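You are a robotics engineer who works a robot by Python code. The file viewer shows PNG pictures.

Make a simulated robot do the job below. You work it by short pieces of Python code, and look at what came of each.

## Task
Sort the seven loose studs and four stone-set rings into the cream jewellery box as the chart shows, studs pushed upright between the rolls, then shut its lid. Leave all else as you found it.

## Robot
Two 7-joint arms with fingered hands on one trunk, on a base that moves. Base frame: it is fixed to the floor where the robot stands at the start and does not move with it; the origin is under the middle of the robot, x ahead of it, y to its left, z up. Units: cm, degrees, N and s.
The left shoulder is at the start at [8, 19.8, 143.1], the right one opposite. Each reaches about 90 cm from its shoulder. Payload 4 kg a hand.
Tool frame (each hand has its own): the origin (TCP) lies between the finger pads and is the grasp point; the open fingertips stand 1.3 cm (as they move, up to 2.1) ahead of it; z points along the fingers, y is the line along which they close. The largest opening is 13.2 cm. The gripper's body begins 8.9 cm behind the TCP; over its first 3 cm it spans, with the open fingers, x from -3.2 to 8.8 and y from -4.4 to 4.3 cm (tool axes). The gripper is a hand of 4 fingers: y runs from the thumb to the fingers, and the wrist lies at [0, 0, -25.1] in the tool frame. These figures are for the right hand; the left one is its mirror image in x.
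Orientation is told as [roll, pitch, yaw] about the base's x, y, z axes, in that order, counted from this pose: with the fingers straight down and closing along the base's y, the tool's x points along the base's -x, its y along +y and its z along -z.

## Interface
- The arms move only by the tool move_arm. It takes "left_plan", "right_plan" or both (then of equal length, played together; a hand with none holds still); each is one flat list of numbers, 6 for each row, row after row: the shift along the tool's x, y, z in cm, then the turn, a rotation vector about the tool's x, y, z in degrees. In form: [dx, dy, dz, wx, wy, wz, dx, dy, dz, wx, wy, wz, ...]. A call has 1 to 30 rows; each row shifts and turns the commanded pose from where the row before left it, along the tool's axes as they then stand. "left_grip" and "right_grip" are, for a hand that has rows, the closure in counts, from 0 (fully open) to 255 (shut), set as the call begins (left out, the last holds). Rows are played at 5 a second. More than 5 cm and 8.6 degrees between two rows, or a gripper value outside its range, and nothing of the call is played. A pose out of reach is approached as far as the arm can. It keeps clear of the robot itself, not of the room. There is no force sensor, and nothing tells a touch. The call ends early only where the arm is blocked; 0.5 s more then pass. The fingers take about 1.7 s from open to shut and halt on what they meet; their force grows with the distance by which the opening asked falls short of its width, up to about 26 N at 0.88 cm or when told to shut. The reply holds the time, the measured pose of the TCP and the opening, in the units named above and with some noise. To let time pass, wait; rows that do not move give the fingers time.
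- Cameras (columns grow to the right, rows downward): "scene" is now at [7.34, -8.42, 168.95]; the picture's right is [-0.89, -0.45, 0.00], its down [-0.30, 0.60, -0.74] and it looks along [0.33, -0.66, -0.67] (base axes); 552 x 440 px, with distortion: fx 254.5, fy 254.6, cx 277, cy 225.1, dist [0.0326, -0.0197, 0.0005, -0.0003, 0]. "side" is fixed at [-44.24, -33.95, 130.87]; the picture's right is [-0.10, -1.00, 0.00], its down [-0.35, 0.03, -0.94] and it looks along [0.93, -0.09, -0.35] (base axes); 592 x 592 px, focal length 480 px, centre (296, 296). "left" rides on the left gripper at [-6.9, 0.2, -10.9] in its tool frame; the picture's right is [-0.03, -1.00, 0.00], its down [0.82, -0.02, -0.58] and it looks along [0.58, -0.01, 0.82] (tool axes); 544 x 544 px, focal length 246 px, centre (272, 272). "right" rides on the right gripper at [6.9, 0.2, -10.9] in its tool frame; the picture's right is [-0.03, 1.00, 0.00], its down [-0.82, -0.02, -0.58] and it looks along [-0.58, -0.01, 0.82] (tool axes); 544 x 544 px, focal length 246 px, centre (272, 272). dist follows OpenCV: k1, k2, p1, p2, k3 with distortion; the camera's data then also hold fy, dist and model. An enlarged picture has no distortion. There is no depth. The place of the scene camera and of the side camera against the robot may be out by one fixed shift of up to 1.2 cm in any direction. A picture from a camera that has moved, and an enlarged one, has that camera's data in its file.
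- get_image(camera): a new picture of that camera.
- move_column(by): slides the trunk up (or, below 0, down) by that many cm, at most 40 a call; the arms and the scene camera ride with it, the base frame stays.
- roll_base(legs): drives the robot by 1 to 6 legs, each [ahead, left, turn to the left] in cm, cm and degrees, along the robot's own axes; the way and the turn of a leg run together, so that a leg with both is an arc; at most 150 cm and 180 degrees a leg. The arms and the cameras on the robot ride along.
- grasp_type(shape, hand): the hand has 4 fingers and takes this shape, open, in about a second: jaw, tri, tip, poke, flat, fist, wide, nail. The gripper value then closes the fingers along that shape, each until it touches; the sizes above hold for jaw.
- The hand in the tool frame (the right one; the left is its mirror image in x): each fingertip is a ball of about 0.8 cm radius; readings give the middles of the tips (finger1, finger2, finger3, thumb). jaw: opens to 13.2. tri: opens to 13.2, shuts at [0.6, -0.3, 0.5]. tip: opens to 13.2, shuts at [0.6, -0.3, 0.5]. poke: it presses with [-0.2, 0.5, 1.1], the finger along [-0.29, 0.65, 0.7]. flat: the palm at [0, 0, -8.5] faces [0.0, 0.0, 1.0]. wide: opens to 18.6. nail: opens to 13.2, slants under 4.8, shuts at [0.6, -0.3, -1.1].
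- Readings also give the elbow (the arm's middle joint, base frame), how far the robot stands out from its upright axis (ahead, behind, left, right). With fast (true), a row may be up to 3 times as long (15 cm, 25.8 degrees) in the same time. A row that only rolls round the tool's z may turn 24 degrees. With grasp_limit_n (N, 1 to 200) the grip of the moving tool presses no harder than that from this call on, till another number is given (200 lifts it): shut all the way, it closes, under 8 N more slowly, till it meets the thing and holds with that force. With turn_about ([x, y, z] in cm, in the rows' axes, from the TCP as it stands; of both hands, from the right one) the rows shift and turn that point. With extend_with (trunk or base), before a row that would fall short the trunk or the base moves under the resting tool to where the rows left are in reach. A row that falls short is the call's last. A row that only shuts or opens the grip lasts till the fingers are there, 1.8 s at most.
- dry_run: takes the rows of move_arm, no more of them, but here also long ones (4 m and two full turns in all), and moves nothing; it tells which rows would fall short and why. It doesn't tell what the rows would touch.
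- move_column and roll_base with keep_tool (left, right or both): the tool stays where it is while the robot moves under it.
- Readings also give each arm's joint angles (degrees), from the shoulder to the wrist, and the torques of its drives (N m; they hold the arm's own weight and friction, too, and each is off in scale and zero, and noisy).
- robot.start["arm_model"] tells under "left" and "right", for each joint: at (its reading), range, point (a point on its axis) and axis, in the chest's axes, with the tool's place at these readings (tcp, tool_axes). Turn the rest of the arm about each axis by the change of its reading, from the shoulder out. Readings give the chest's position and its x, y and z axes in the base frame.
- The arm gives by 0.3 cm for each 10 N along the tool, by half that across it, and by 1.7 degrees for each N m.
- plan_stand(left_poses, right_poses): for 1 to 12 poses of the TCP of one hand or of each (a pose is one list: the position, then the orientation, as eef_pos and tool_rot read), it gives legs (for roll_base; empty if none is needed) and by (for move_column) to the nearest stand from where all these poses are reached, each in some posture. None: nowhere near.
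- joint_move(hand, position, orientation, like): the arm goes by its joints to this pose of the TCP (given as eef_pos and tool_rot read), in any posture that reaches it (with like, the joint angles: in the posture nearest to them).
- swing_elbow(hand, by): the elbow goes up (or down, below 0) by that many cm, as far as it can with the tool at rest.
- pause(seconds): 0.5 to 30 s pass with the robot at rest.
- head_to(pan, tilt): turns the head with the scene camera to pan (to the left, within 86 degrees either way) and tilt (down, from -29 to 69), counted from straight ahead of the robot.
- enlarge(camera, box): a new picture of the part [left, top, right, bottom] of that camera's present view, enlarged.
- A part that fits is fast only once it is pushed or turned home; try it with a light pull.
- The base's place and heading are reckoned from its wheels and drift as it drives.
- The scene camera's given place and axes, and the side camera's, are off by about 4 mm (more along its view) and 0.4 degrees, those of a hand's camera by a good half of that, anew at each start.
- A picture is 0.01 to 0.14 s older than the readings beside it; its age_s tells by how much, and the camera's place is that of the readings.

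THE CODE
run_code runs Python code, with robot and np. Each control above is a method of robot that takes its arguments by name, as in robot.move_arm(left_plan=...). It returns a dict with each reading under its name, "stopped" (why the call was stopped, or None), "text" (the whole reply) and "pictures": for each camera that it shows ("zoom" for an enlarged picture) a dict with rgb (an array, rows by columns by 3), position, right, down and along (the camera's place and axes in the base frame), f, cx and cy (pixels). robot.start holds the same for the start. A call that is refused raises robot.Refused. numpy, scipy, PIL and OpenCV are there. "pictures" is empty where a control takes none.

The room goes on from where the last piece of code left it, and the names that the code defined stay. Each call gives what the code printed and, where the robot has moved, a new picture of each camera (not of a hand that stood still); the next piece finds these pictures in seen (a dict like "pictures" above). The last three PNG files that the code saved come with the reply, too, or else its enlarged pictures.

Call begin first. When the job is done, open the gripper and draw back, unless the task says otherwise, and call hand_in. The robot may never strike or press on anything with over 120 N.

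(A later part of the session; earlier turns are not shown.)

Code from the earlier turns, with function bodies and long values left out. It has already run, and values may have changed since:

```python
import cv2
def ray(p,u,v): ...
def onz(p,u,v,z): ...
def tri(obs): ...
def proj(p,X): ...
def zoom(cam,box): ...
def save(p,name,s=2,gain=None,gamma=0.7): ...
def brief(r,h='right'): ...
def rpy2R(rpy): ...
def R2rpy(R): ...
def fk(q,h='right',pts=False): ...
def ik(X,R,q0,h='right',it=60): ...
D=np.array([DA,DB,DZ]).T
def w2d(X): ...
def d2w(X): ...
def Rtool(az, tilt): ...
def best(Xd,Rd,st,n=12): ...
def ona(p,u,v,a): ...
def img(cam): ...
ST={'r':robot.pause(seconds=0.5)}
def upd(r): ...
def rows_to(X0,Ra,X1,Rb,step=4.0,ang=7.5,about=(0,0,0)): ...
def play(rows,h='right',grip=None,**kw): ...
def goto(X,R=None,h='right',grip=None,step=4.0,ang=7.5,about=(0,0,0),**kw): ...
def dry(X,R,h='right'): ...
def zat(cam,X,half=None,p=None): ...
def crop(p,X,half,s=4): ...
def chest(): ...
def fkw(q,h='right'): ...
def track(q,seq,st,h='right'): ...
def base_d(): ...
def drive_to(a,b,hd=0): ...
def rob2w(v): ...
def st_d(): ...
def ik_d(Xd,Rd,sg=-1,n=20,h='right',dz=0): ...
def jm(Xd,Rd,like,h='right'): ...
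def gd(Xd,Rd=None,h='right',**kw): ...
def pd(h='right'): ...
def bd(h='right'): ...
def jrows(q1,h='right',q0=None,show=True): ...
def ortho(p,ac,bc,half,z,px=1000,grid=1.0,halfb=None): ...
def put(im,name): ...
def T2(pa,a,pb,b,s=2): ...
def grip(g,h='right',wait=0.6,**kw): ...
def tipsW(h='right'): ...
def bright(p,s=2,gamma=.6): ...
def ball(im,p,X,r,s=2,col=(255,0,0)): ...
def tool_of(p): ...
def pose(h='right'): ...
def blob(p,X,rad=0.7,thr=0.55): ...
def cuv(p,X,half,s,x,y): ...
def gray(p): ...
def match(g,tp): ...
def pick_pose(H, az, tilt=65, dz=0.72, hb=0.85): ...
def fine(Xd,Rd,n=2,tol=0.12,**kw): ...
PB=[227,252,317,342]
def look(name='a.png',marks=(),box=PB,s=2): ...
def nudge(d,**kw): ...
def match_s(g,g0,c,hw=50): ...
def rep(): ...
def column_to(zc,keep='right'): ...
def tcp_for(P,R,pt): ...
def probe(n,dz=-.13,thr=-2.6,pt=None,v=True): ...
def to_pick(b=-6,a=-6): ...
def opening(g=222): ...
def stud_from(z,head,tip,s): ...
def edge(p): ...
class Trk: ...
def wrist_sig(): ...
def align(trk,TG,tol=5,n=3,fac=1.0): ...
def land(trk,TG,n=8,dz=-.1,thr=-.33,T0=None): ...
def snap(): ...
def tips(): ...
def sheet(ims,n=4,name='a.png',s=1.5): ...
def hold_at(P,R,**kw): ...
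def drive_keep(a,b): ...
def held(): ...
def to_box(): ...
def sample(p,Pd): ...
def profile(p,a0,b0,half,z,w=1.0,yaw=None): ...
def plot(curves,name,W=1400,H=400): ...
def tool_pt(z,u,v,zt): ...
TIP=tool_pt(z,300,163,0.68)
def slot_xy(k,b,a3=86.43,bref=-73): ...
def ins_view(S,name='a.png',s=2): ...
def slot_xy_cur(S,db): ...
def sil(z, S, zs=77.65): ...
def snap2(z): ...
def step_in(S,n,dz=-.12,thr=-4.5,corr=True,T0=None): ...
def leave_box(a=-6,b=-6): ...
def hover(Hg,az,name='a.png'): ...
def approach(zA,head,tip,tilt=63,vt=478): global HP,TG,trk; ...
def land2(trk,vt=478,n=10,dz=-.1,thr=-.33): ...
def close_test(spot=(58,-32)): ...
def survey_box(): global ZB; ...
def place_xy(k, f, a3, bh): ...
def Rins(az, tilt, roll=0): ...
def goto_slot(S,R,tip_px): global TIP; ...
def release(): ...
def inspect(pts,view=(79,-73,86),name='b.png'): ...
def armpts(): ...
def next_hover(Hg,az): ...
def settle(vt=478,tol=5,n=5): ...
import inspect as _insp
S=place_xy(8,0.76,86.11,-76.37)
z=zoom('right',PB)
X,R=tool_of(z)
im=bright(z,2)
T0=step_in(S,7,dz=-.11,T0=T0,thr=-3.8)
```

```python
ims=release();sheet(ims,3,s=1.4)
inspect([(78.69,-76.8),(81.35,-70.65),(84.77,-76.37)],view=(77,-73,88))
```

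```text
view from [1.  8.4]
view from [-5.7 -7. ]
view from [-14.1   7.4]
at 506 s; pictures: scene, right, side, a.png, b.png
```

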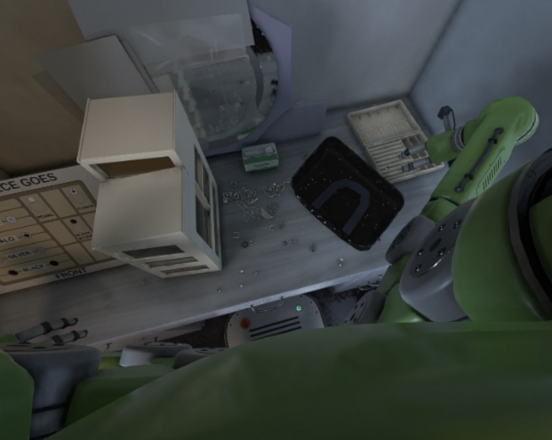

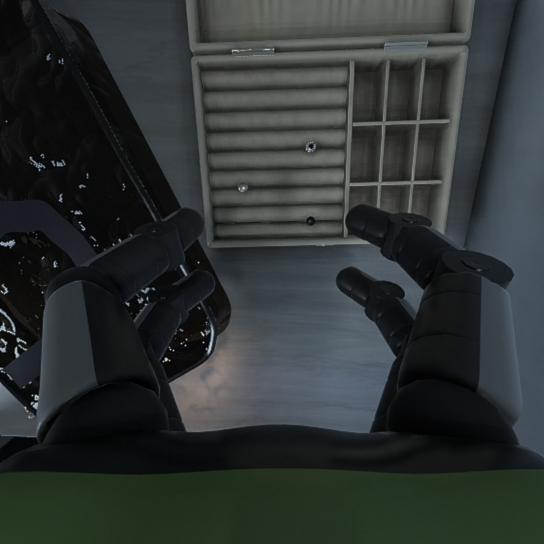

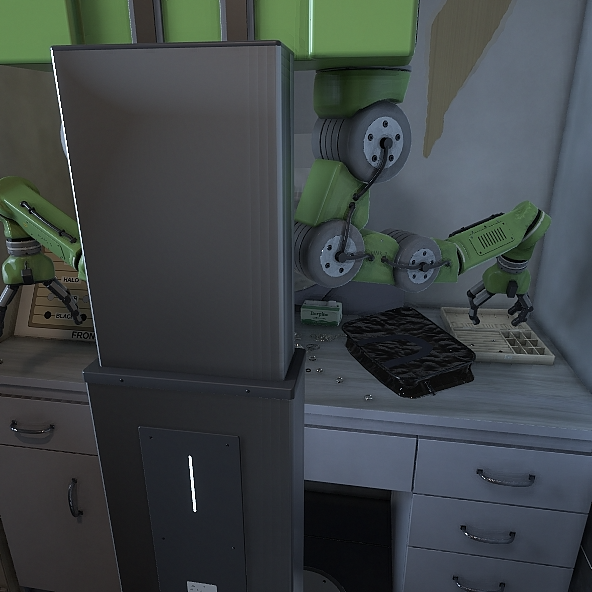

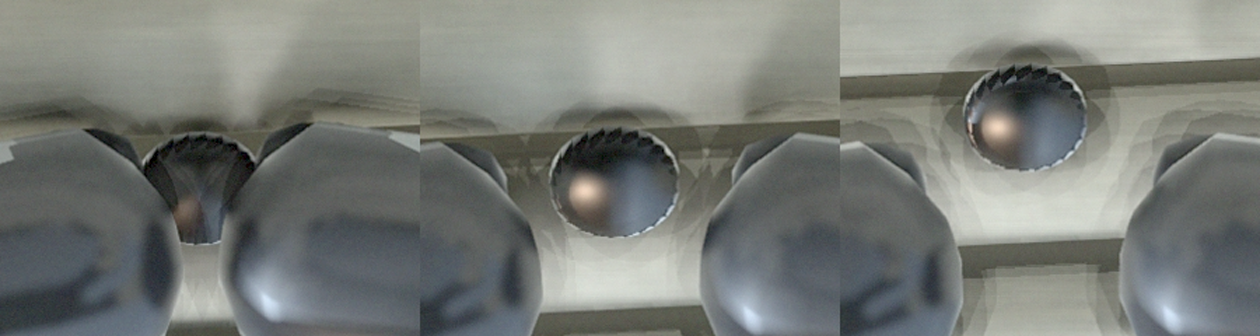

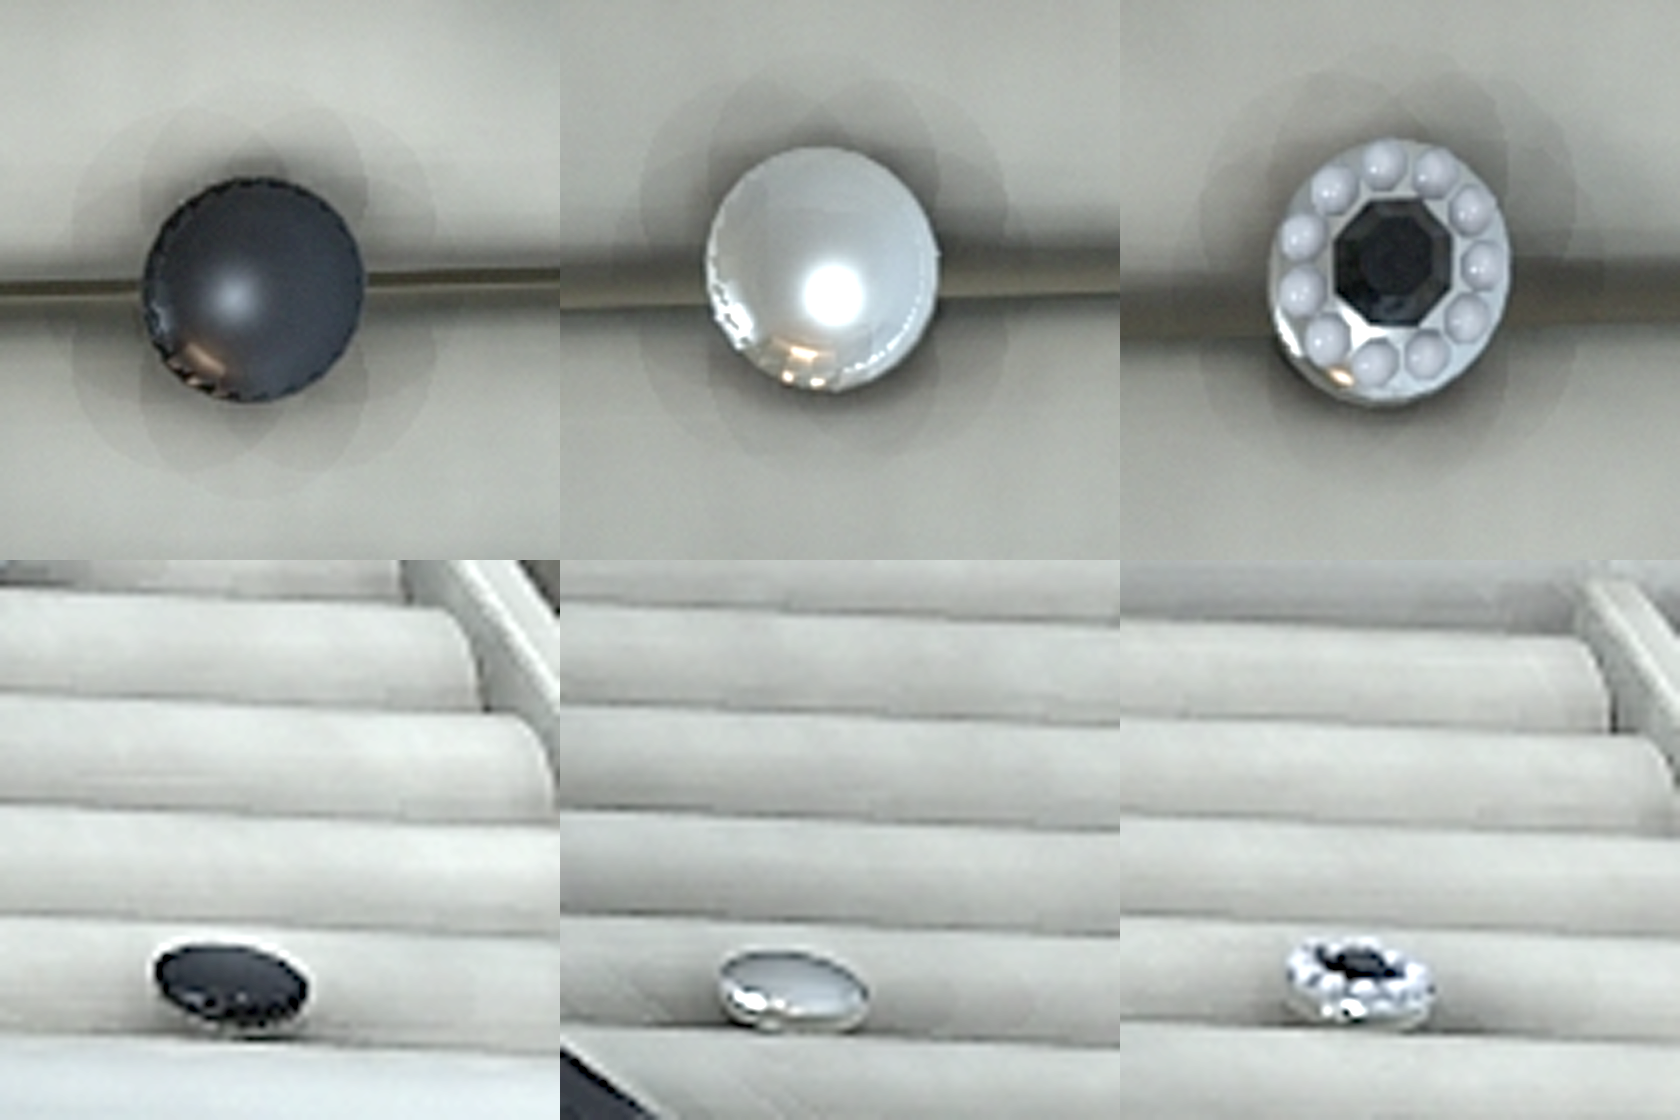

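```python
X,R=pd();gd([X[0],X[1],max(X[2],88)],R);gd((84,-66,90),Rtool(0,25));column_to(135)
gd((91,-46,90),Rtool(0,35));drive_to(24,-15);drive_to(14,-8)
gd((72,-26,86),Rtool(0,25));bd()
P=img('right');put(ortho(P,76,-25,13,76.3,1100,grid=2),'a.png')
print(armpts().round(1))
```

```text
base [ 24.36 -14.91] 0.7 None
base [13.43 -8.18] 0.0 None
t 516.8 None right desk [ 71.83 -26.15  86.04] x [ 0.904 -0.     0.428] z [ 0.428  0.001 -0.904] w 7.01 [[1.82, 4.32, 0.37], [-1.8, 4.34, 0.43], [-1.84, -4.33, 0.38], [1.76, -4.29, 0.36]] q [-2.2, -23.2, 76.1, 37.9, 21.0, -77.4, 114.1] chest 134.69
[[ 21.6 -27.6 144.7]
 [ 21.6 -27.6 134.7]
 [ 14.9 -27.9 119.3]
 [ 30.5 -27.3 112. ]
 [ 40.3 -27.  108.6]
 [ 61.  -26.3 108.8]
 [ 64.  -26.3 102.5]]
at 517 s; pictures: scene, right, left, side, a.png
```

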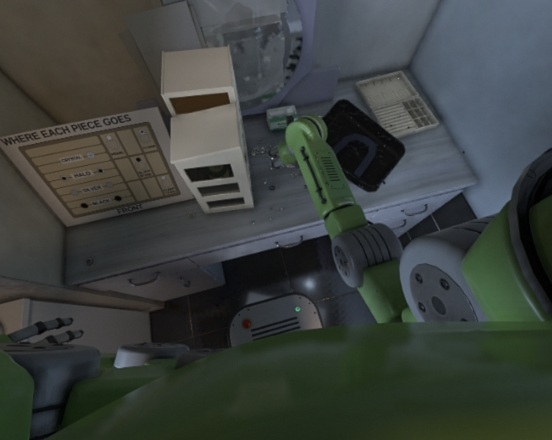

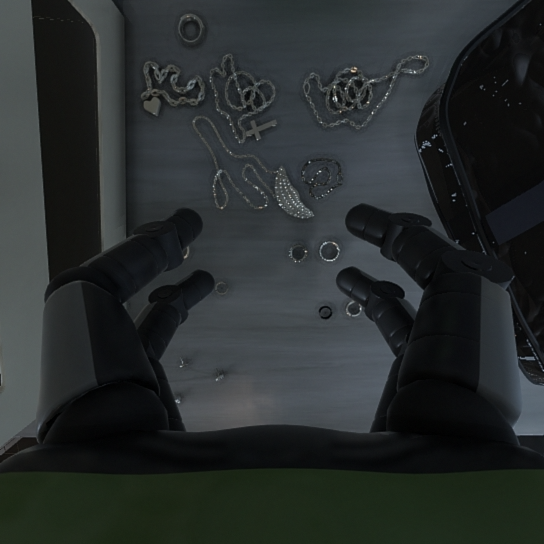

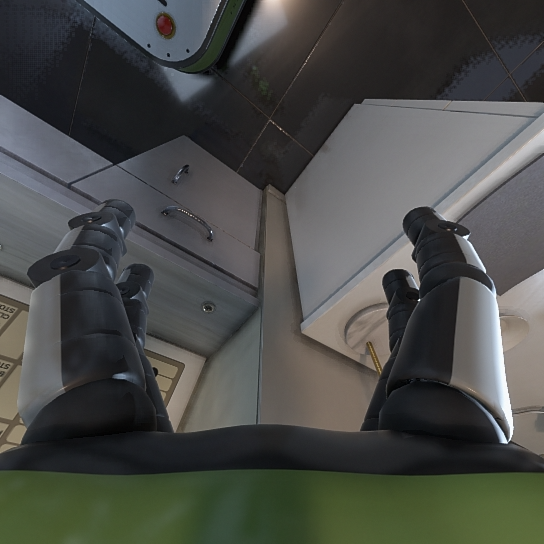

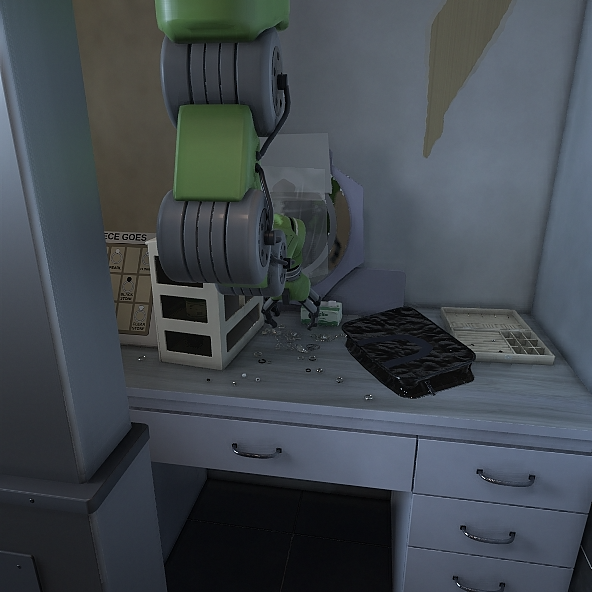

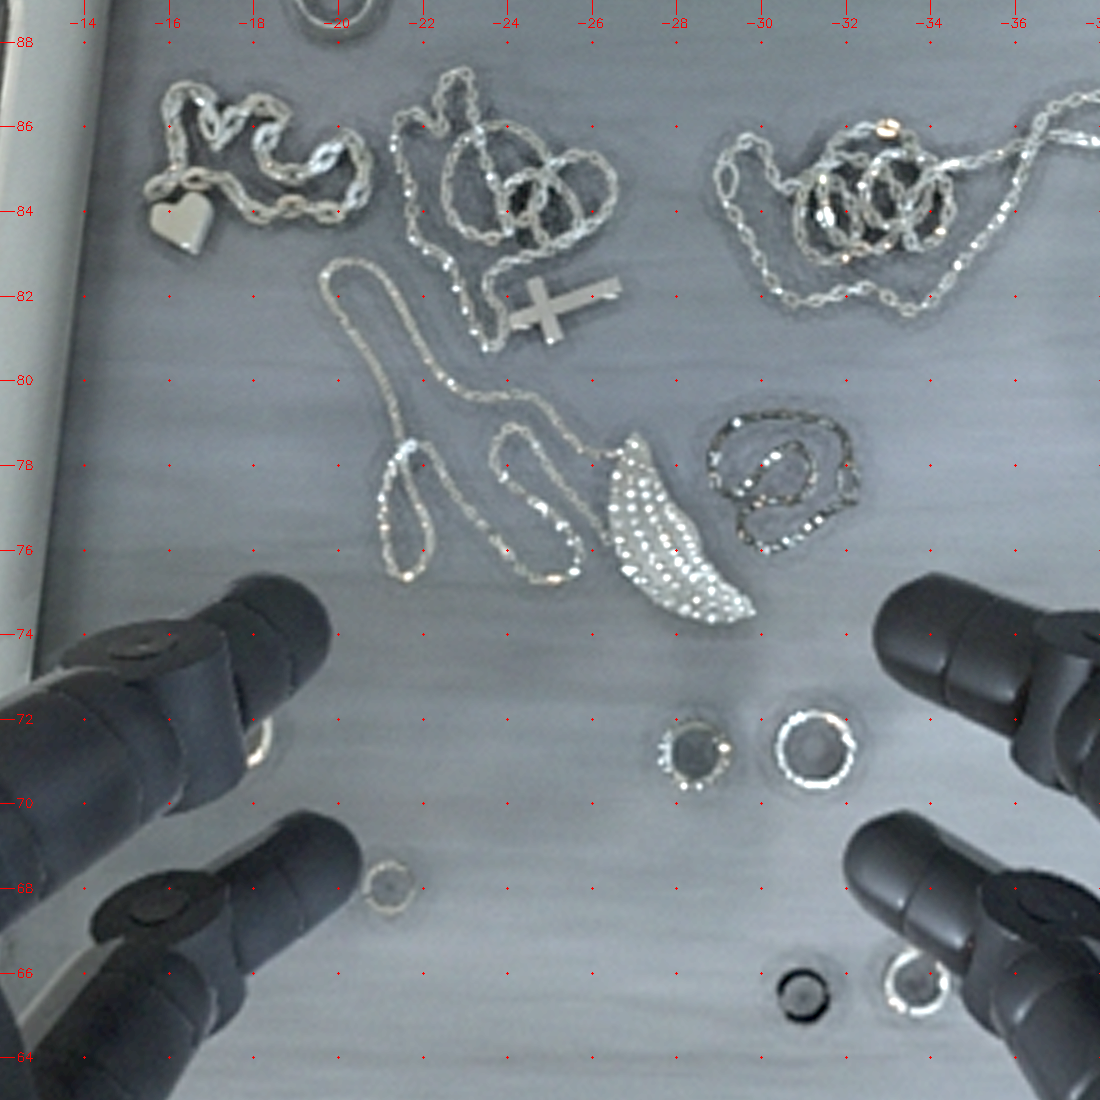

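```python
grip(0,wait=.5)
def closeups(pts,cam='right',name='a.png',h=140,s=1.5,n=4,z=76.3):
    P=img(cam);out=[]
    for a,b in pts:
        Sw=d2w((a,b,z));zz=zat(cam,Sw,p=P);im=crop(zz,Sw,h,s).copy();cv2.putText(im,'%g,%g'%(a,b),(5,18),0,.6,(255,0,0),2);out.append(im)
    sheet(out,n,name,s=1)
closeups([(89.3,-20),(71.3,-28.5),(71.3,-31.2),(68,-21.2),(65.5,-31),(65.7,-33.7),(71,-17.5),(61.5,-38.5)])
```

```text
at 519 s; pictures: scene, right, side, a.png
```

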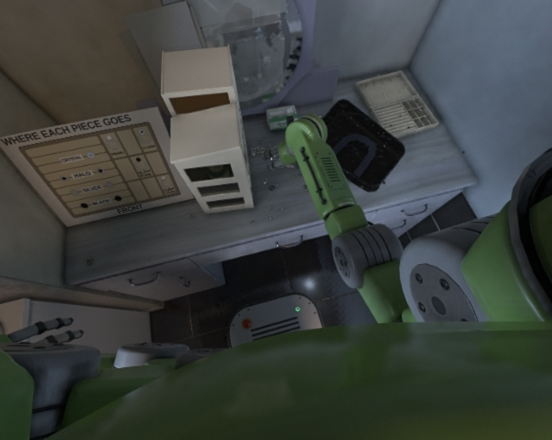

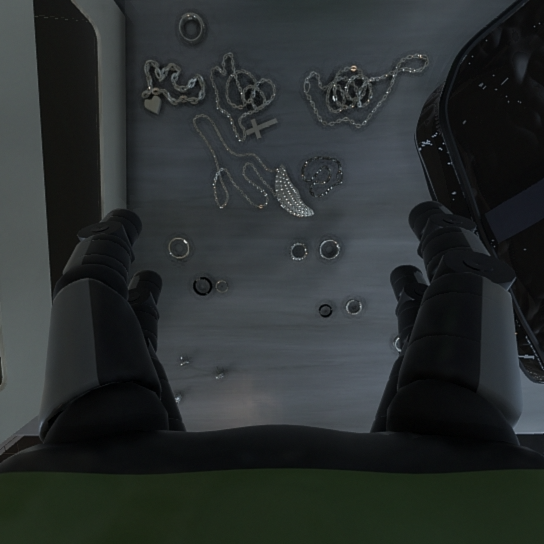

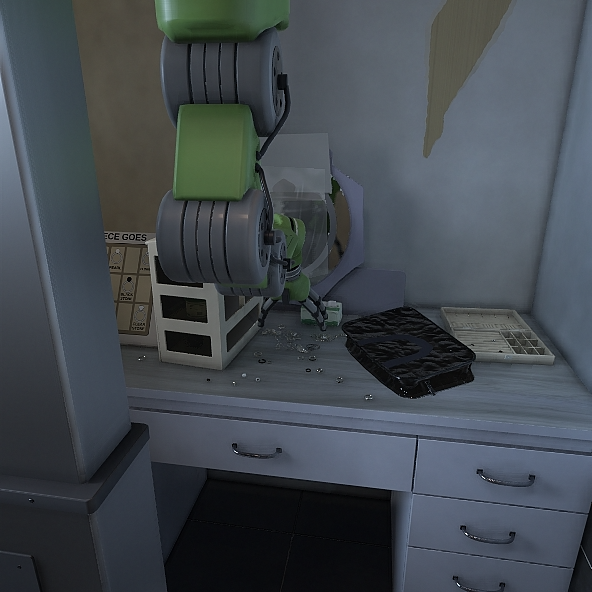

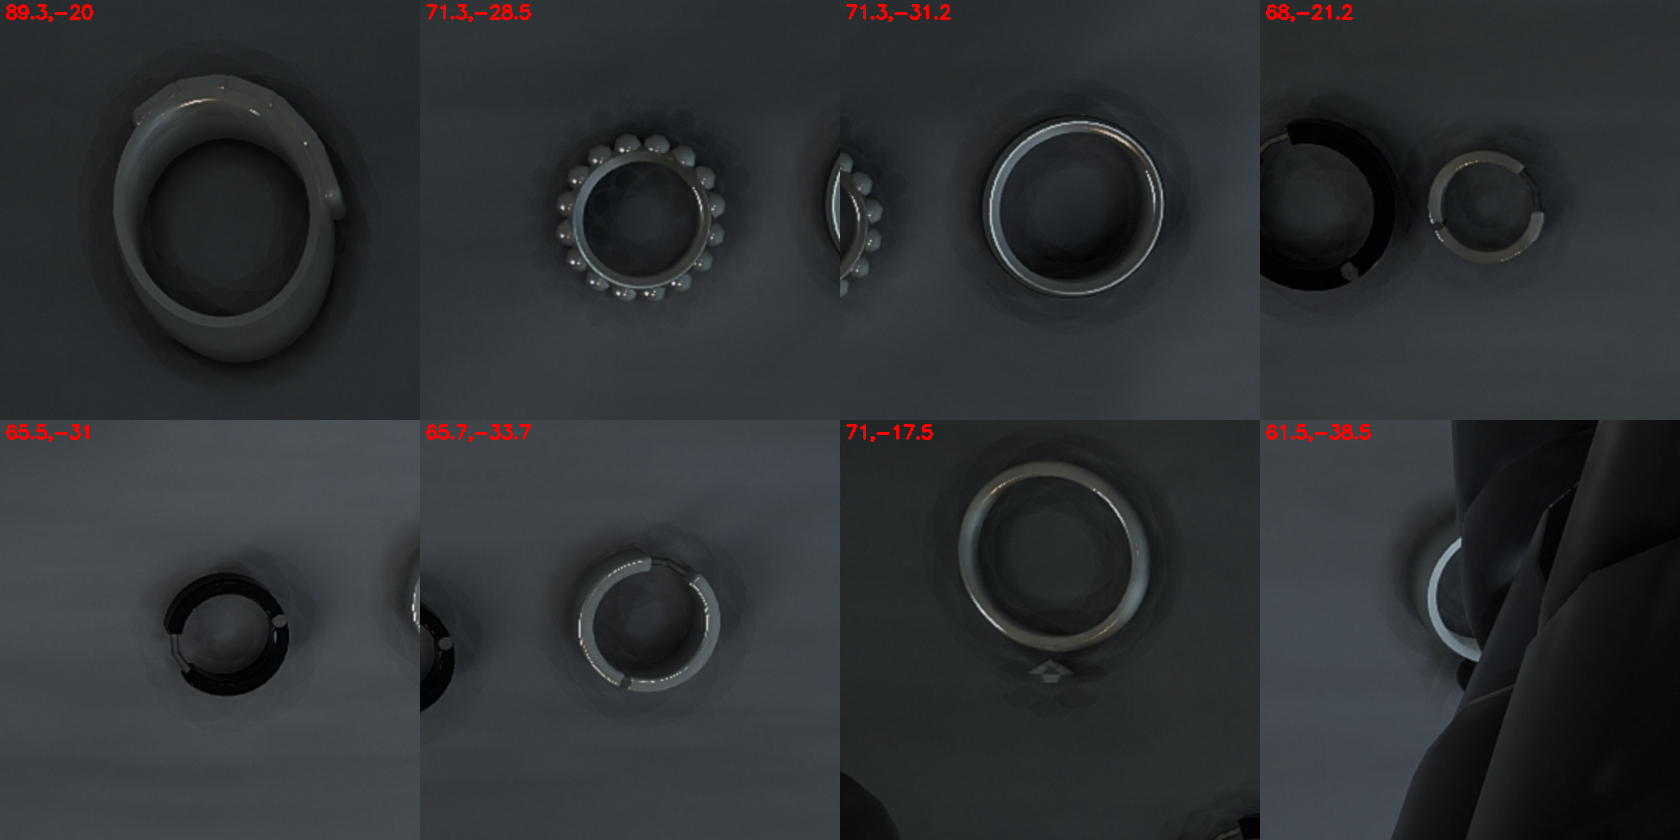

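```python
C=img('side');z=zoom('side',[116,332,166,382]);a1=bright(z,1)
print(w2d(onz(C,141,357,76.2)))
Sx=img('scene');print(w2d(onz(Sx,90,262,76.2)))
L=img('left');print(w2d(onz(L,208,307,76.2)),w2d(onz(L,0,247,76.2)))
z2=zoom('left',[163,262,253,352]);a2=bright(z2,1)
put(np.hstack([cv2.resize(a1,(700,700)),cv2.resize(a2,(700,700))]),'a.png')
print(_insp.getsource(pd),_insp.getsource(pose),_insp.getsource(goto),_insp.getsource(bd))
print(ST['r'].keys())
```

```text
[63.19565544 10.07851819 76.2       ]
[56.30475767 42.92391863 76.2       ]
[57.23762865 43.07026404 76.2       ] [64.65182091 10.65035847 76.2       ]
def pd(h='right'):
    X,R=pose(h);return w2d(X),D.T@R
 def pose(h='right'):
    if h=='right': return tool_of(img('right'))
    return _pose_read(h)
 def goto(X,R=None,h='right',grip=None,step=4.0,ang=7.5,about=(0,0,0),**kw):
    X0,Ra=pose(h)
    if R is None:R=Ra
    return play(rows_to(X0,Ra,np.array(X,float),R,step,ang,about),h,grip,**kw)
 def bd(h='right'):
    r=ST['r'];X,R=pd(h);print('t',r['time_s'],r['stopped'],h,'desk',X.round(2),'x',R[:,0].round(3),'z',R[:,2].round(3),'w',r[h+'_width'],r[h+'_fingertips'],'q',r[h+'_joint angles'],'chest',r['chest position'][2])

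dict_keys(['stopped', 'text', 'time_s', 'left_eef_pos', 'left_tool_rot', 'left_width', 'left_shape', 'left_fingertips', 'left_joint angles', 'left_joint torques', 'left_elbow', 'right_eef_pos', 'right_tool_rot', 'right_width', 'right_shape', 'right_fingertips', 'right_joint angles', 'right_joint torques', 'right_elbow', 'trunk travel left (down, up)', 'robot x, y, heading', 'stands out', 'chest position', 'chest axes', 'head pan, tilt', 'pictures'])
at 519 s; pictures: a.png
```

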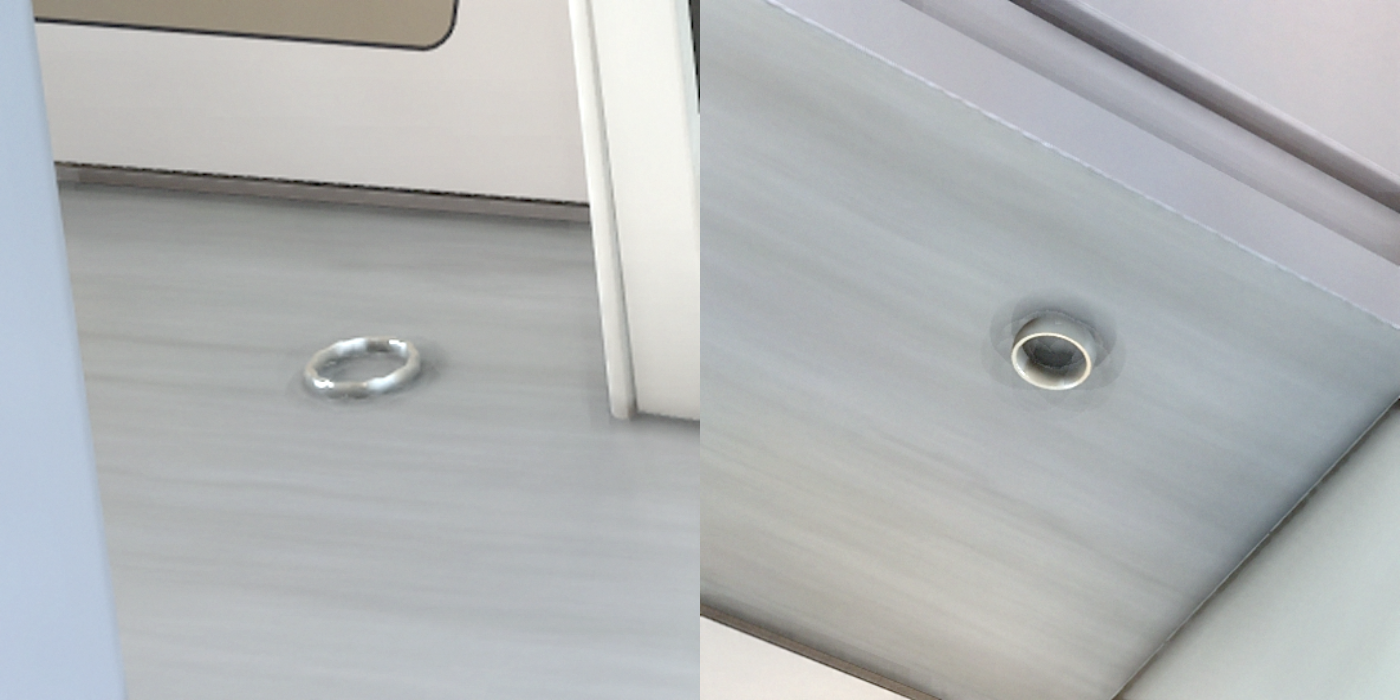

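```python
z=zoom('scene',[95,115,195,205]);put(bright(z,2),'a.png')
z=zoom('side',[90,230,190,330]);put(bright(z,1.5),'b.png')
```

```text
at 519 s; pictures: a.png, b.png
```

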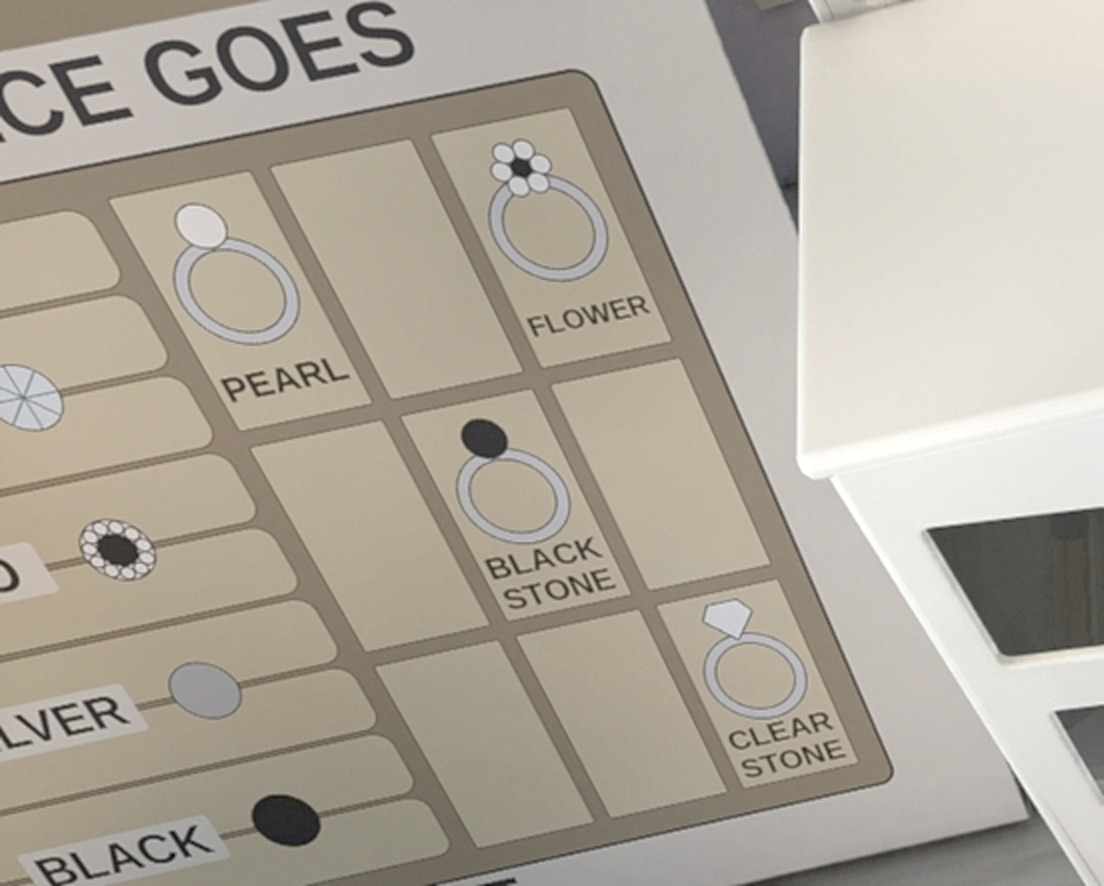

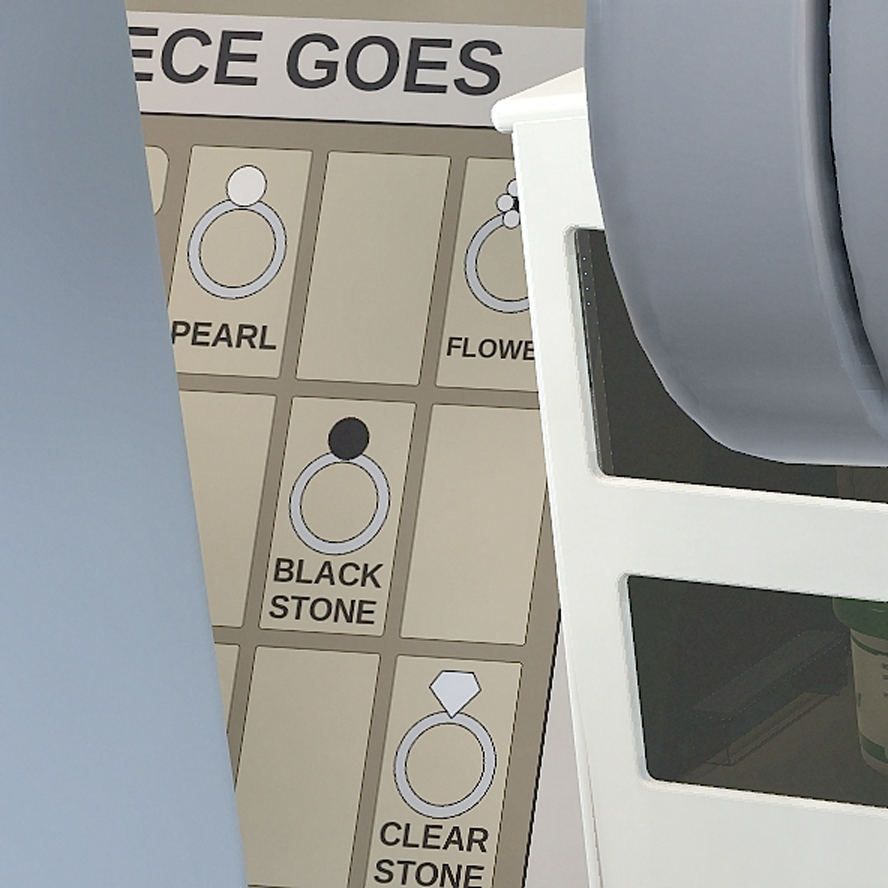

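```python
bd('left');X,R=pd('left')
Sx=img('scene');C=img('side')
for nm,(u,v) in dict(tl=(2,138),tr=(160,107),br=(192,198),bl=(68,226)).items():
    print(nm,w2d(onz(Sx,u,v,76.0)).round(1),w2d(onz(Sx,u,v,105)).round(1))
print(dry(d2w((X[0],X[1]-10,122)),D@R,'left'))
print(dry(d2w((90,25,122)),D@R,'left'))
```

```text
t 519.5 None left desk [29.79 37.86 99.39] x [ 0.825  0.565 -0.002] z [-0.004  0.003 -1.   ] w 13.17 [[-1.81, 7.44, 0.55], [1.86, 7.38, 0.5], [1.78, -7.39, 0.53], [-1.81, -7.4, 0.57]] q [72.7, -59.3, 94.4, 80.6, 113.7, 155.0, -14.3] chest 134.69
tl [116.1  75.9  76. ] [ 82.6  45.3 105. ]
tr [115.9  15.   76. ] [ 82.5   6.2 105. ]
br [70.8  8.5 76. ] [ 53.5   2.  105. ]
bl [71.  50.1 76. ] [ 53.7  28.7 105. ]
left hand would fall short: row 1, 2, 3, 4 (row 1: joint 3, 6 at its end (1 is at the shoulder); short by 4.3 cm and 0.0 degrees; no clear posture reaches the last pose from here; it does with the base -42.4 cm ahead and 42.4 to the left; with extend_with the robot looks for a place from which the rows are in reach)
left fingertips at the last pose, as now bent (base frame): [[36.6, 11.6, 121.4], [40.0, 12.8, 121.4], [35.1, 26.7, 121.4], [31.7, 25.5, 121.4]]
left hand would fall short: row 1, 2, 3, 4, 5, 6, 7, 8, 9 (row 1: joint 3, 6 at its end (1 is at the shoulder); short by 2.5 cm and 0.0 degrees; no clear posture reaches the last pose from here; it does with the base 21.2 cm ahead and -21.2 to the left; it does with the tool turned by [10.0, -28.0, 0.0] degrees about the base axes; with extend_with the robot looks for a place from which the rows are in reach)
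left fingertips at the last pose, as now bent (base frame): [[94.0, -6.8, 121.6], [97.4, -5.6, 121.6], [92.5, 8.3, 121.7], [89.1, 7.1, 121.7]]
at 519 s; pictures: scene, side
```

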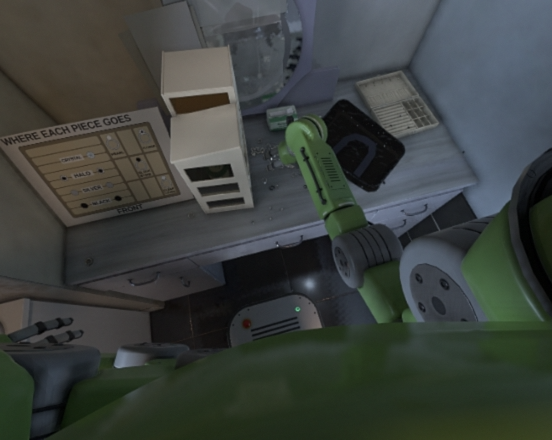

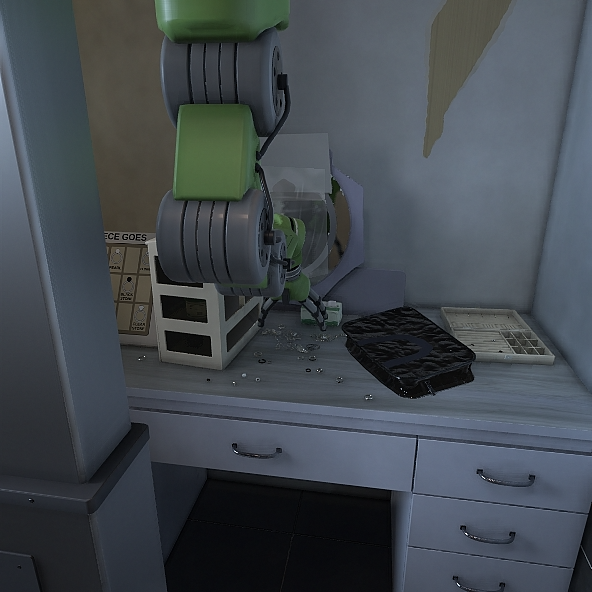

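```python
gd((72,-28,98),Rtool(0,30))
upd(robot.move_column(by=14));bd()
gd((72,-28,126),Rtool(5,42));bd();print(armpts().round(1))
print(dry(d2w((80,-4,127)),D@Rtool(18,45)))
print(dry(d2w((88,18,125)),D@Rtool(30,48)))
```

```text
t 522.1 None right desk [ 72.4  -27.7  106.94] x [0.869 0.001 0.494] z [ 0.494 -0.001 -0.869] w 13.17 [[1.82, 7.39, 0.5], [-1.72, 7.34, 0.5], [-1.78, -7.36, 0.51], [1.82, -7.43, 0.5]] q [-0.3, -28.4, 87.2, 49.8, 28.3, -94.4, 118.4] chest 142.91
t 523.6 None right desk [ 71.43 -28.11 126.13] x [0.738 0.062 0.672] z [ 0.669  0.058 -0.741] w 13.17 [[1.82, 7.39, 0.5], [-1.72, 7.34, 0.5], [-1.78, -7.36, 0.51], [1.82, -7.43, 0.5]] q [2.9, -20.9, 88.1, 73.2, 47.5, -121.7, 126.9] chest 142.42
[[ 21.5 -27.7 152.5]
 [ 21.5 -27.7 142.4]
 [ 15.5 -27.4 126.8]
 [ 32.3 -28.3 123.6]
 [ 41.3 -28.8 128.8]
 [ 54.5 -29.5 144.8]
 [ 59.2 -29.1 139.6]]
every row is in reach
right fingertips at the last pose, as now bent (base frame): [[78.6, -31.9, 127.8], [76.1, -32.1, 125.2], [75.3, -17.3, 125.2], [77.8, -17.1, 127.8]]
every row is in reach
right fingertips at the last pose, as now bent (base frame): [[93.4, -12.1, 125.9], [91.1, -12.8, 123.2], [87.2, 1.5, 123.2], [89.5, 2.2, 125.8]]
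at 524 s; pictures: scene, right, left, side
```

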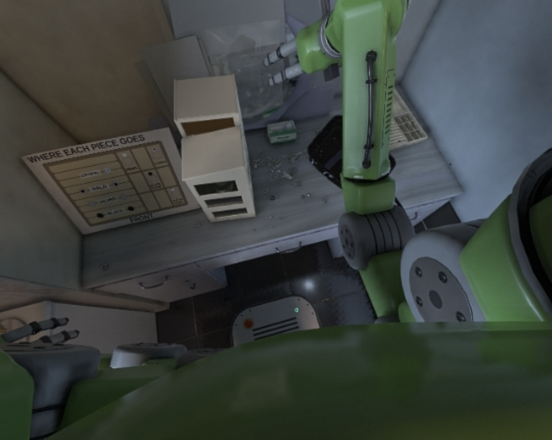

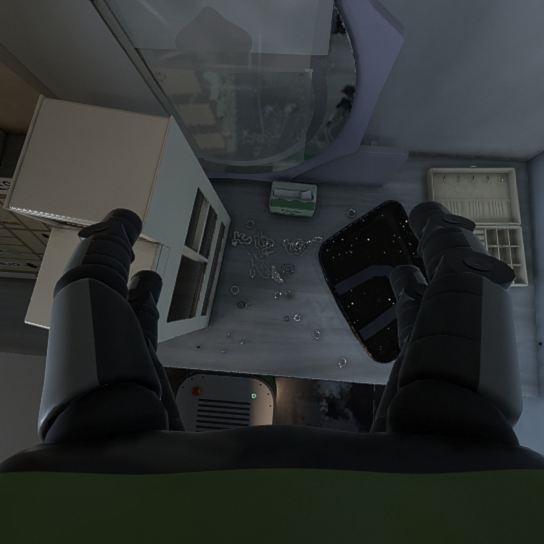

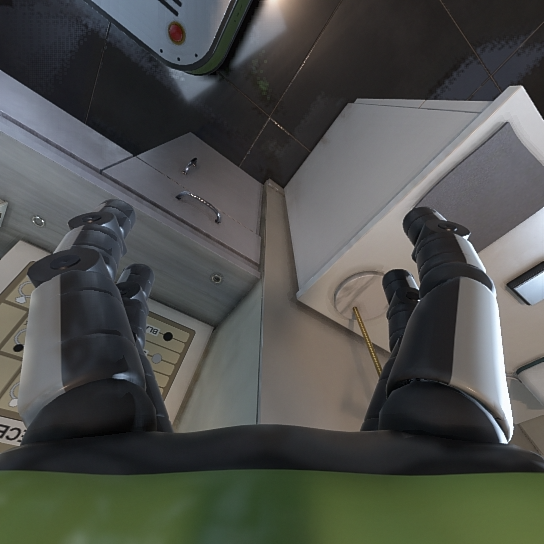

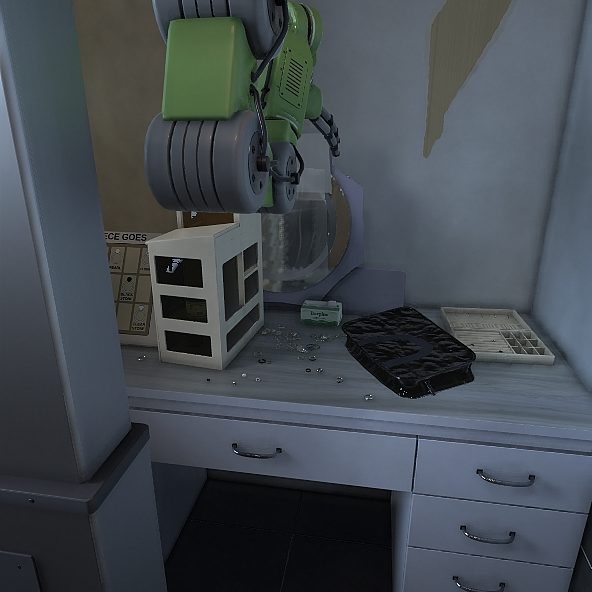

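```python
P=img('right');print(w2d(onz(P,352,213,76.3)))
z=zoom('right',[307,168,397,258]);put(bright(z,2),'b.png')
gd((78,-6,128),Rtool(18,45));bd();print(armpts().round(1))
P=img('right');put(bright(P,2),'a.png')
```

```text
[ 93.68969052 -46.68836666  76.3       ]
t 525.8 None right desk [ 78.35  -5.82 127.77] x [0.672 0.222 0.706] z [ 0.673  0.214 -0.708] w 13.17 [[1.82, 7.39, 0.5], [-1.72, 7.34, 0.5], [-1.78, -7.36, 0.51], [1.82, -7.43, 0.5]] q [-22.7, 7.0, 73.0, 55.9, 32.6, -110.8, 128.9] chest 142.33
[[ 21.6 -27.6 152.4]
 [ 21.6 -27.6 142.4]
 [ 23.4 -26.8 125.7]
 [ 39.3 -20.3 126.3]
 [ 48.  -16.7 130.8]
 [ 61.3 -11.1 145.7]
 [ 66.   -9.6 140.7]]
at 526 s; pictures: scene, right, side, b.png, a.png
```

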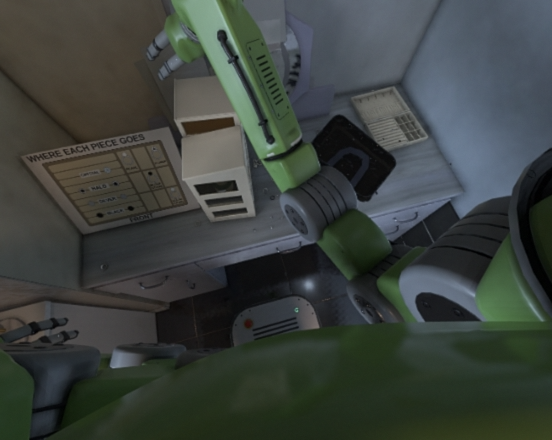

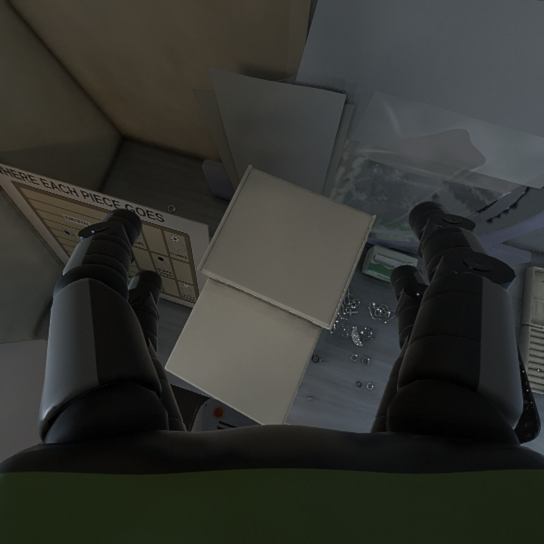

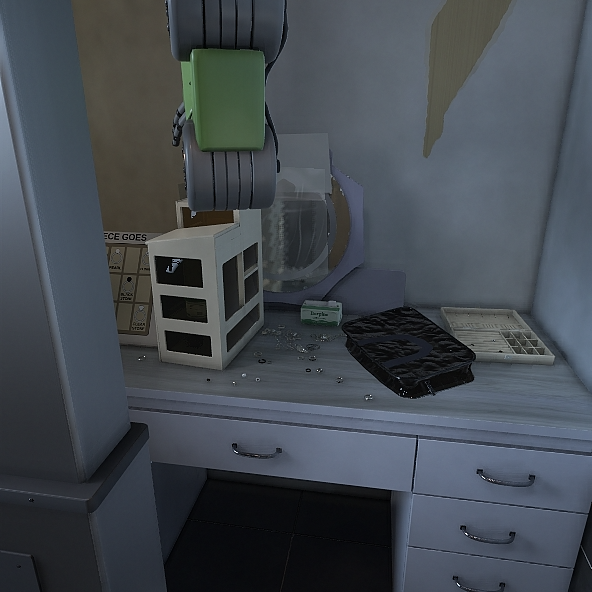

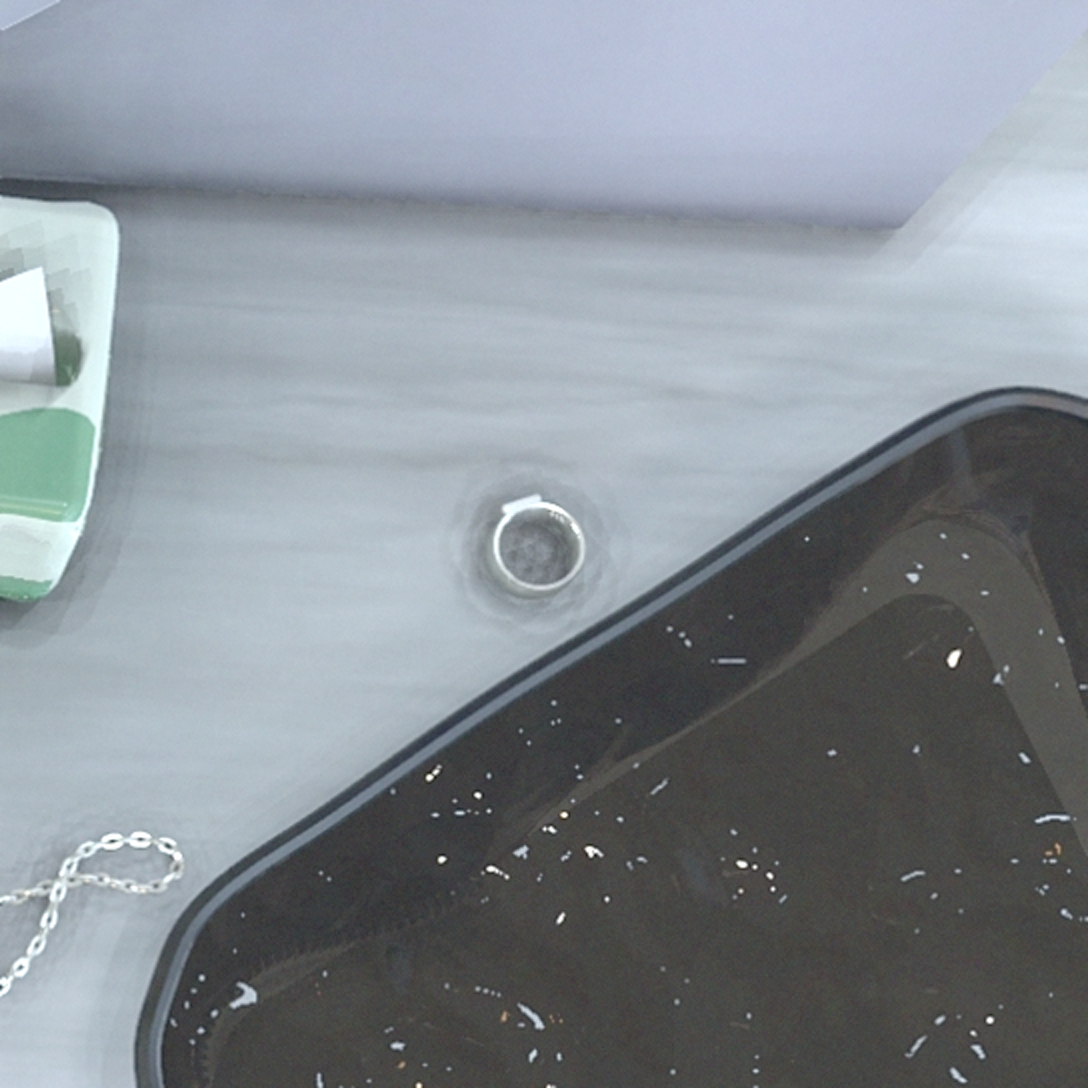

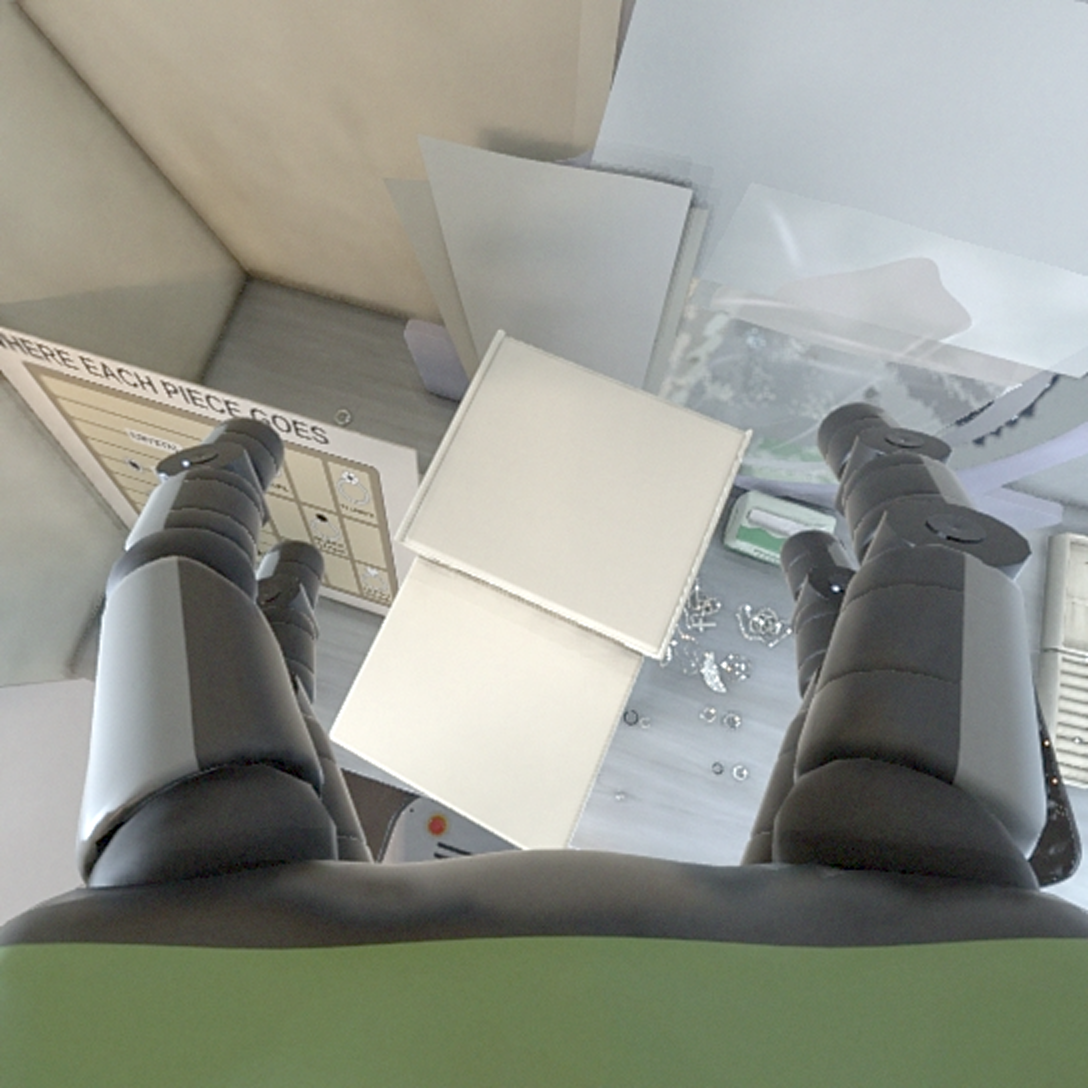

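```python
P=img('right');print(w2d(onz(P,171.5,208,76.3)))
z=zoom('right',[126,163,216,253]);put(bright(z,2),'b.png')
gd((90,16,125),Rtool(28,48));bd();print(armpts().round(1))
P=img('right');put(bright(P,2),'a.png')
```

```text
[95.10977334 29.20430269 76.3       ]
t 528.4 None right desk [ 90.06  16.07 125.23] x [0.589 0.314 0.744] z [ 0.655  0.353 -0.668] w 13.17 [[1.82, 7.39, 0.5], [-1.72, 7.34, 0.5], [-1.78, -7.36, 0.51], [1.82, -7.43, 0.5]] q [-34.0, 63.9, 22.0, 20.1, 13.9, -68.0, 115.0] chest 142.19
[[ 21.6 -27.5 152.2]
 [ 21.6 -27.5 142.2]
 [ 34.1 -19.1 134.8]
 [ 48.2  -9.7 137.2]
 [ 56.9  -3.9 136.4]
 [ 73.5   7.2 142.1]
 [ 78.    9.7 137.4]]
at 528 s; pictures: scene, right, side, b.png, a.png
```

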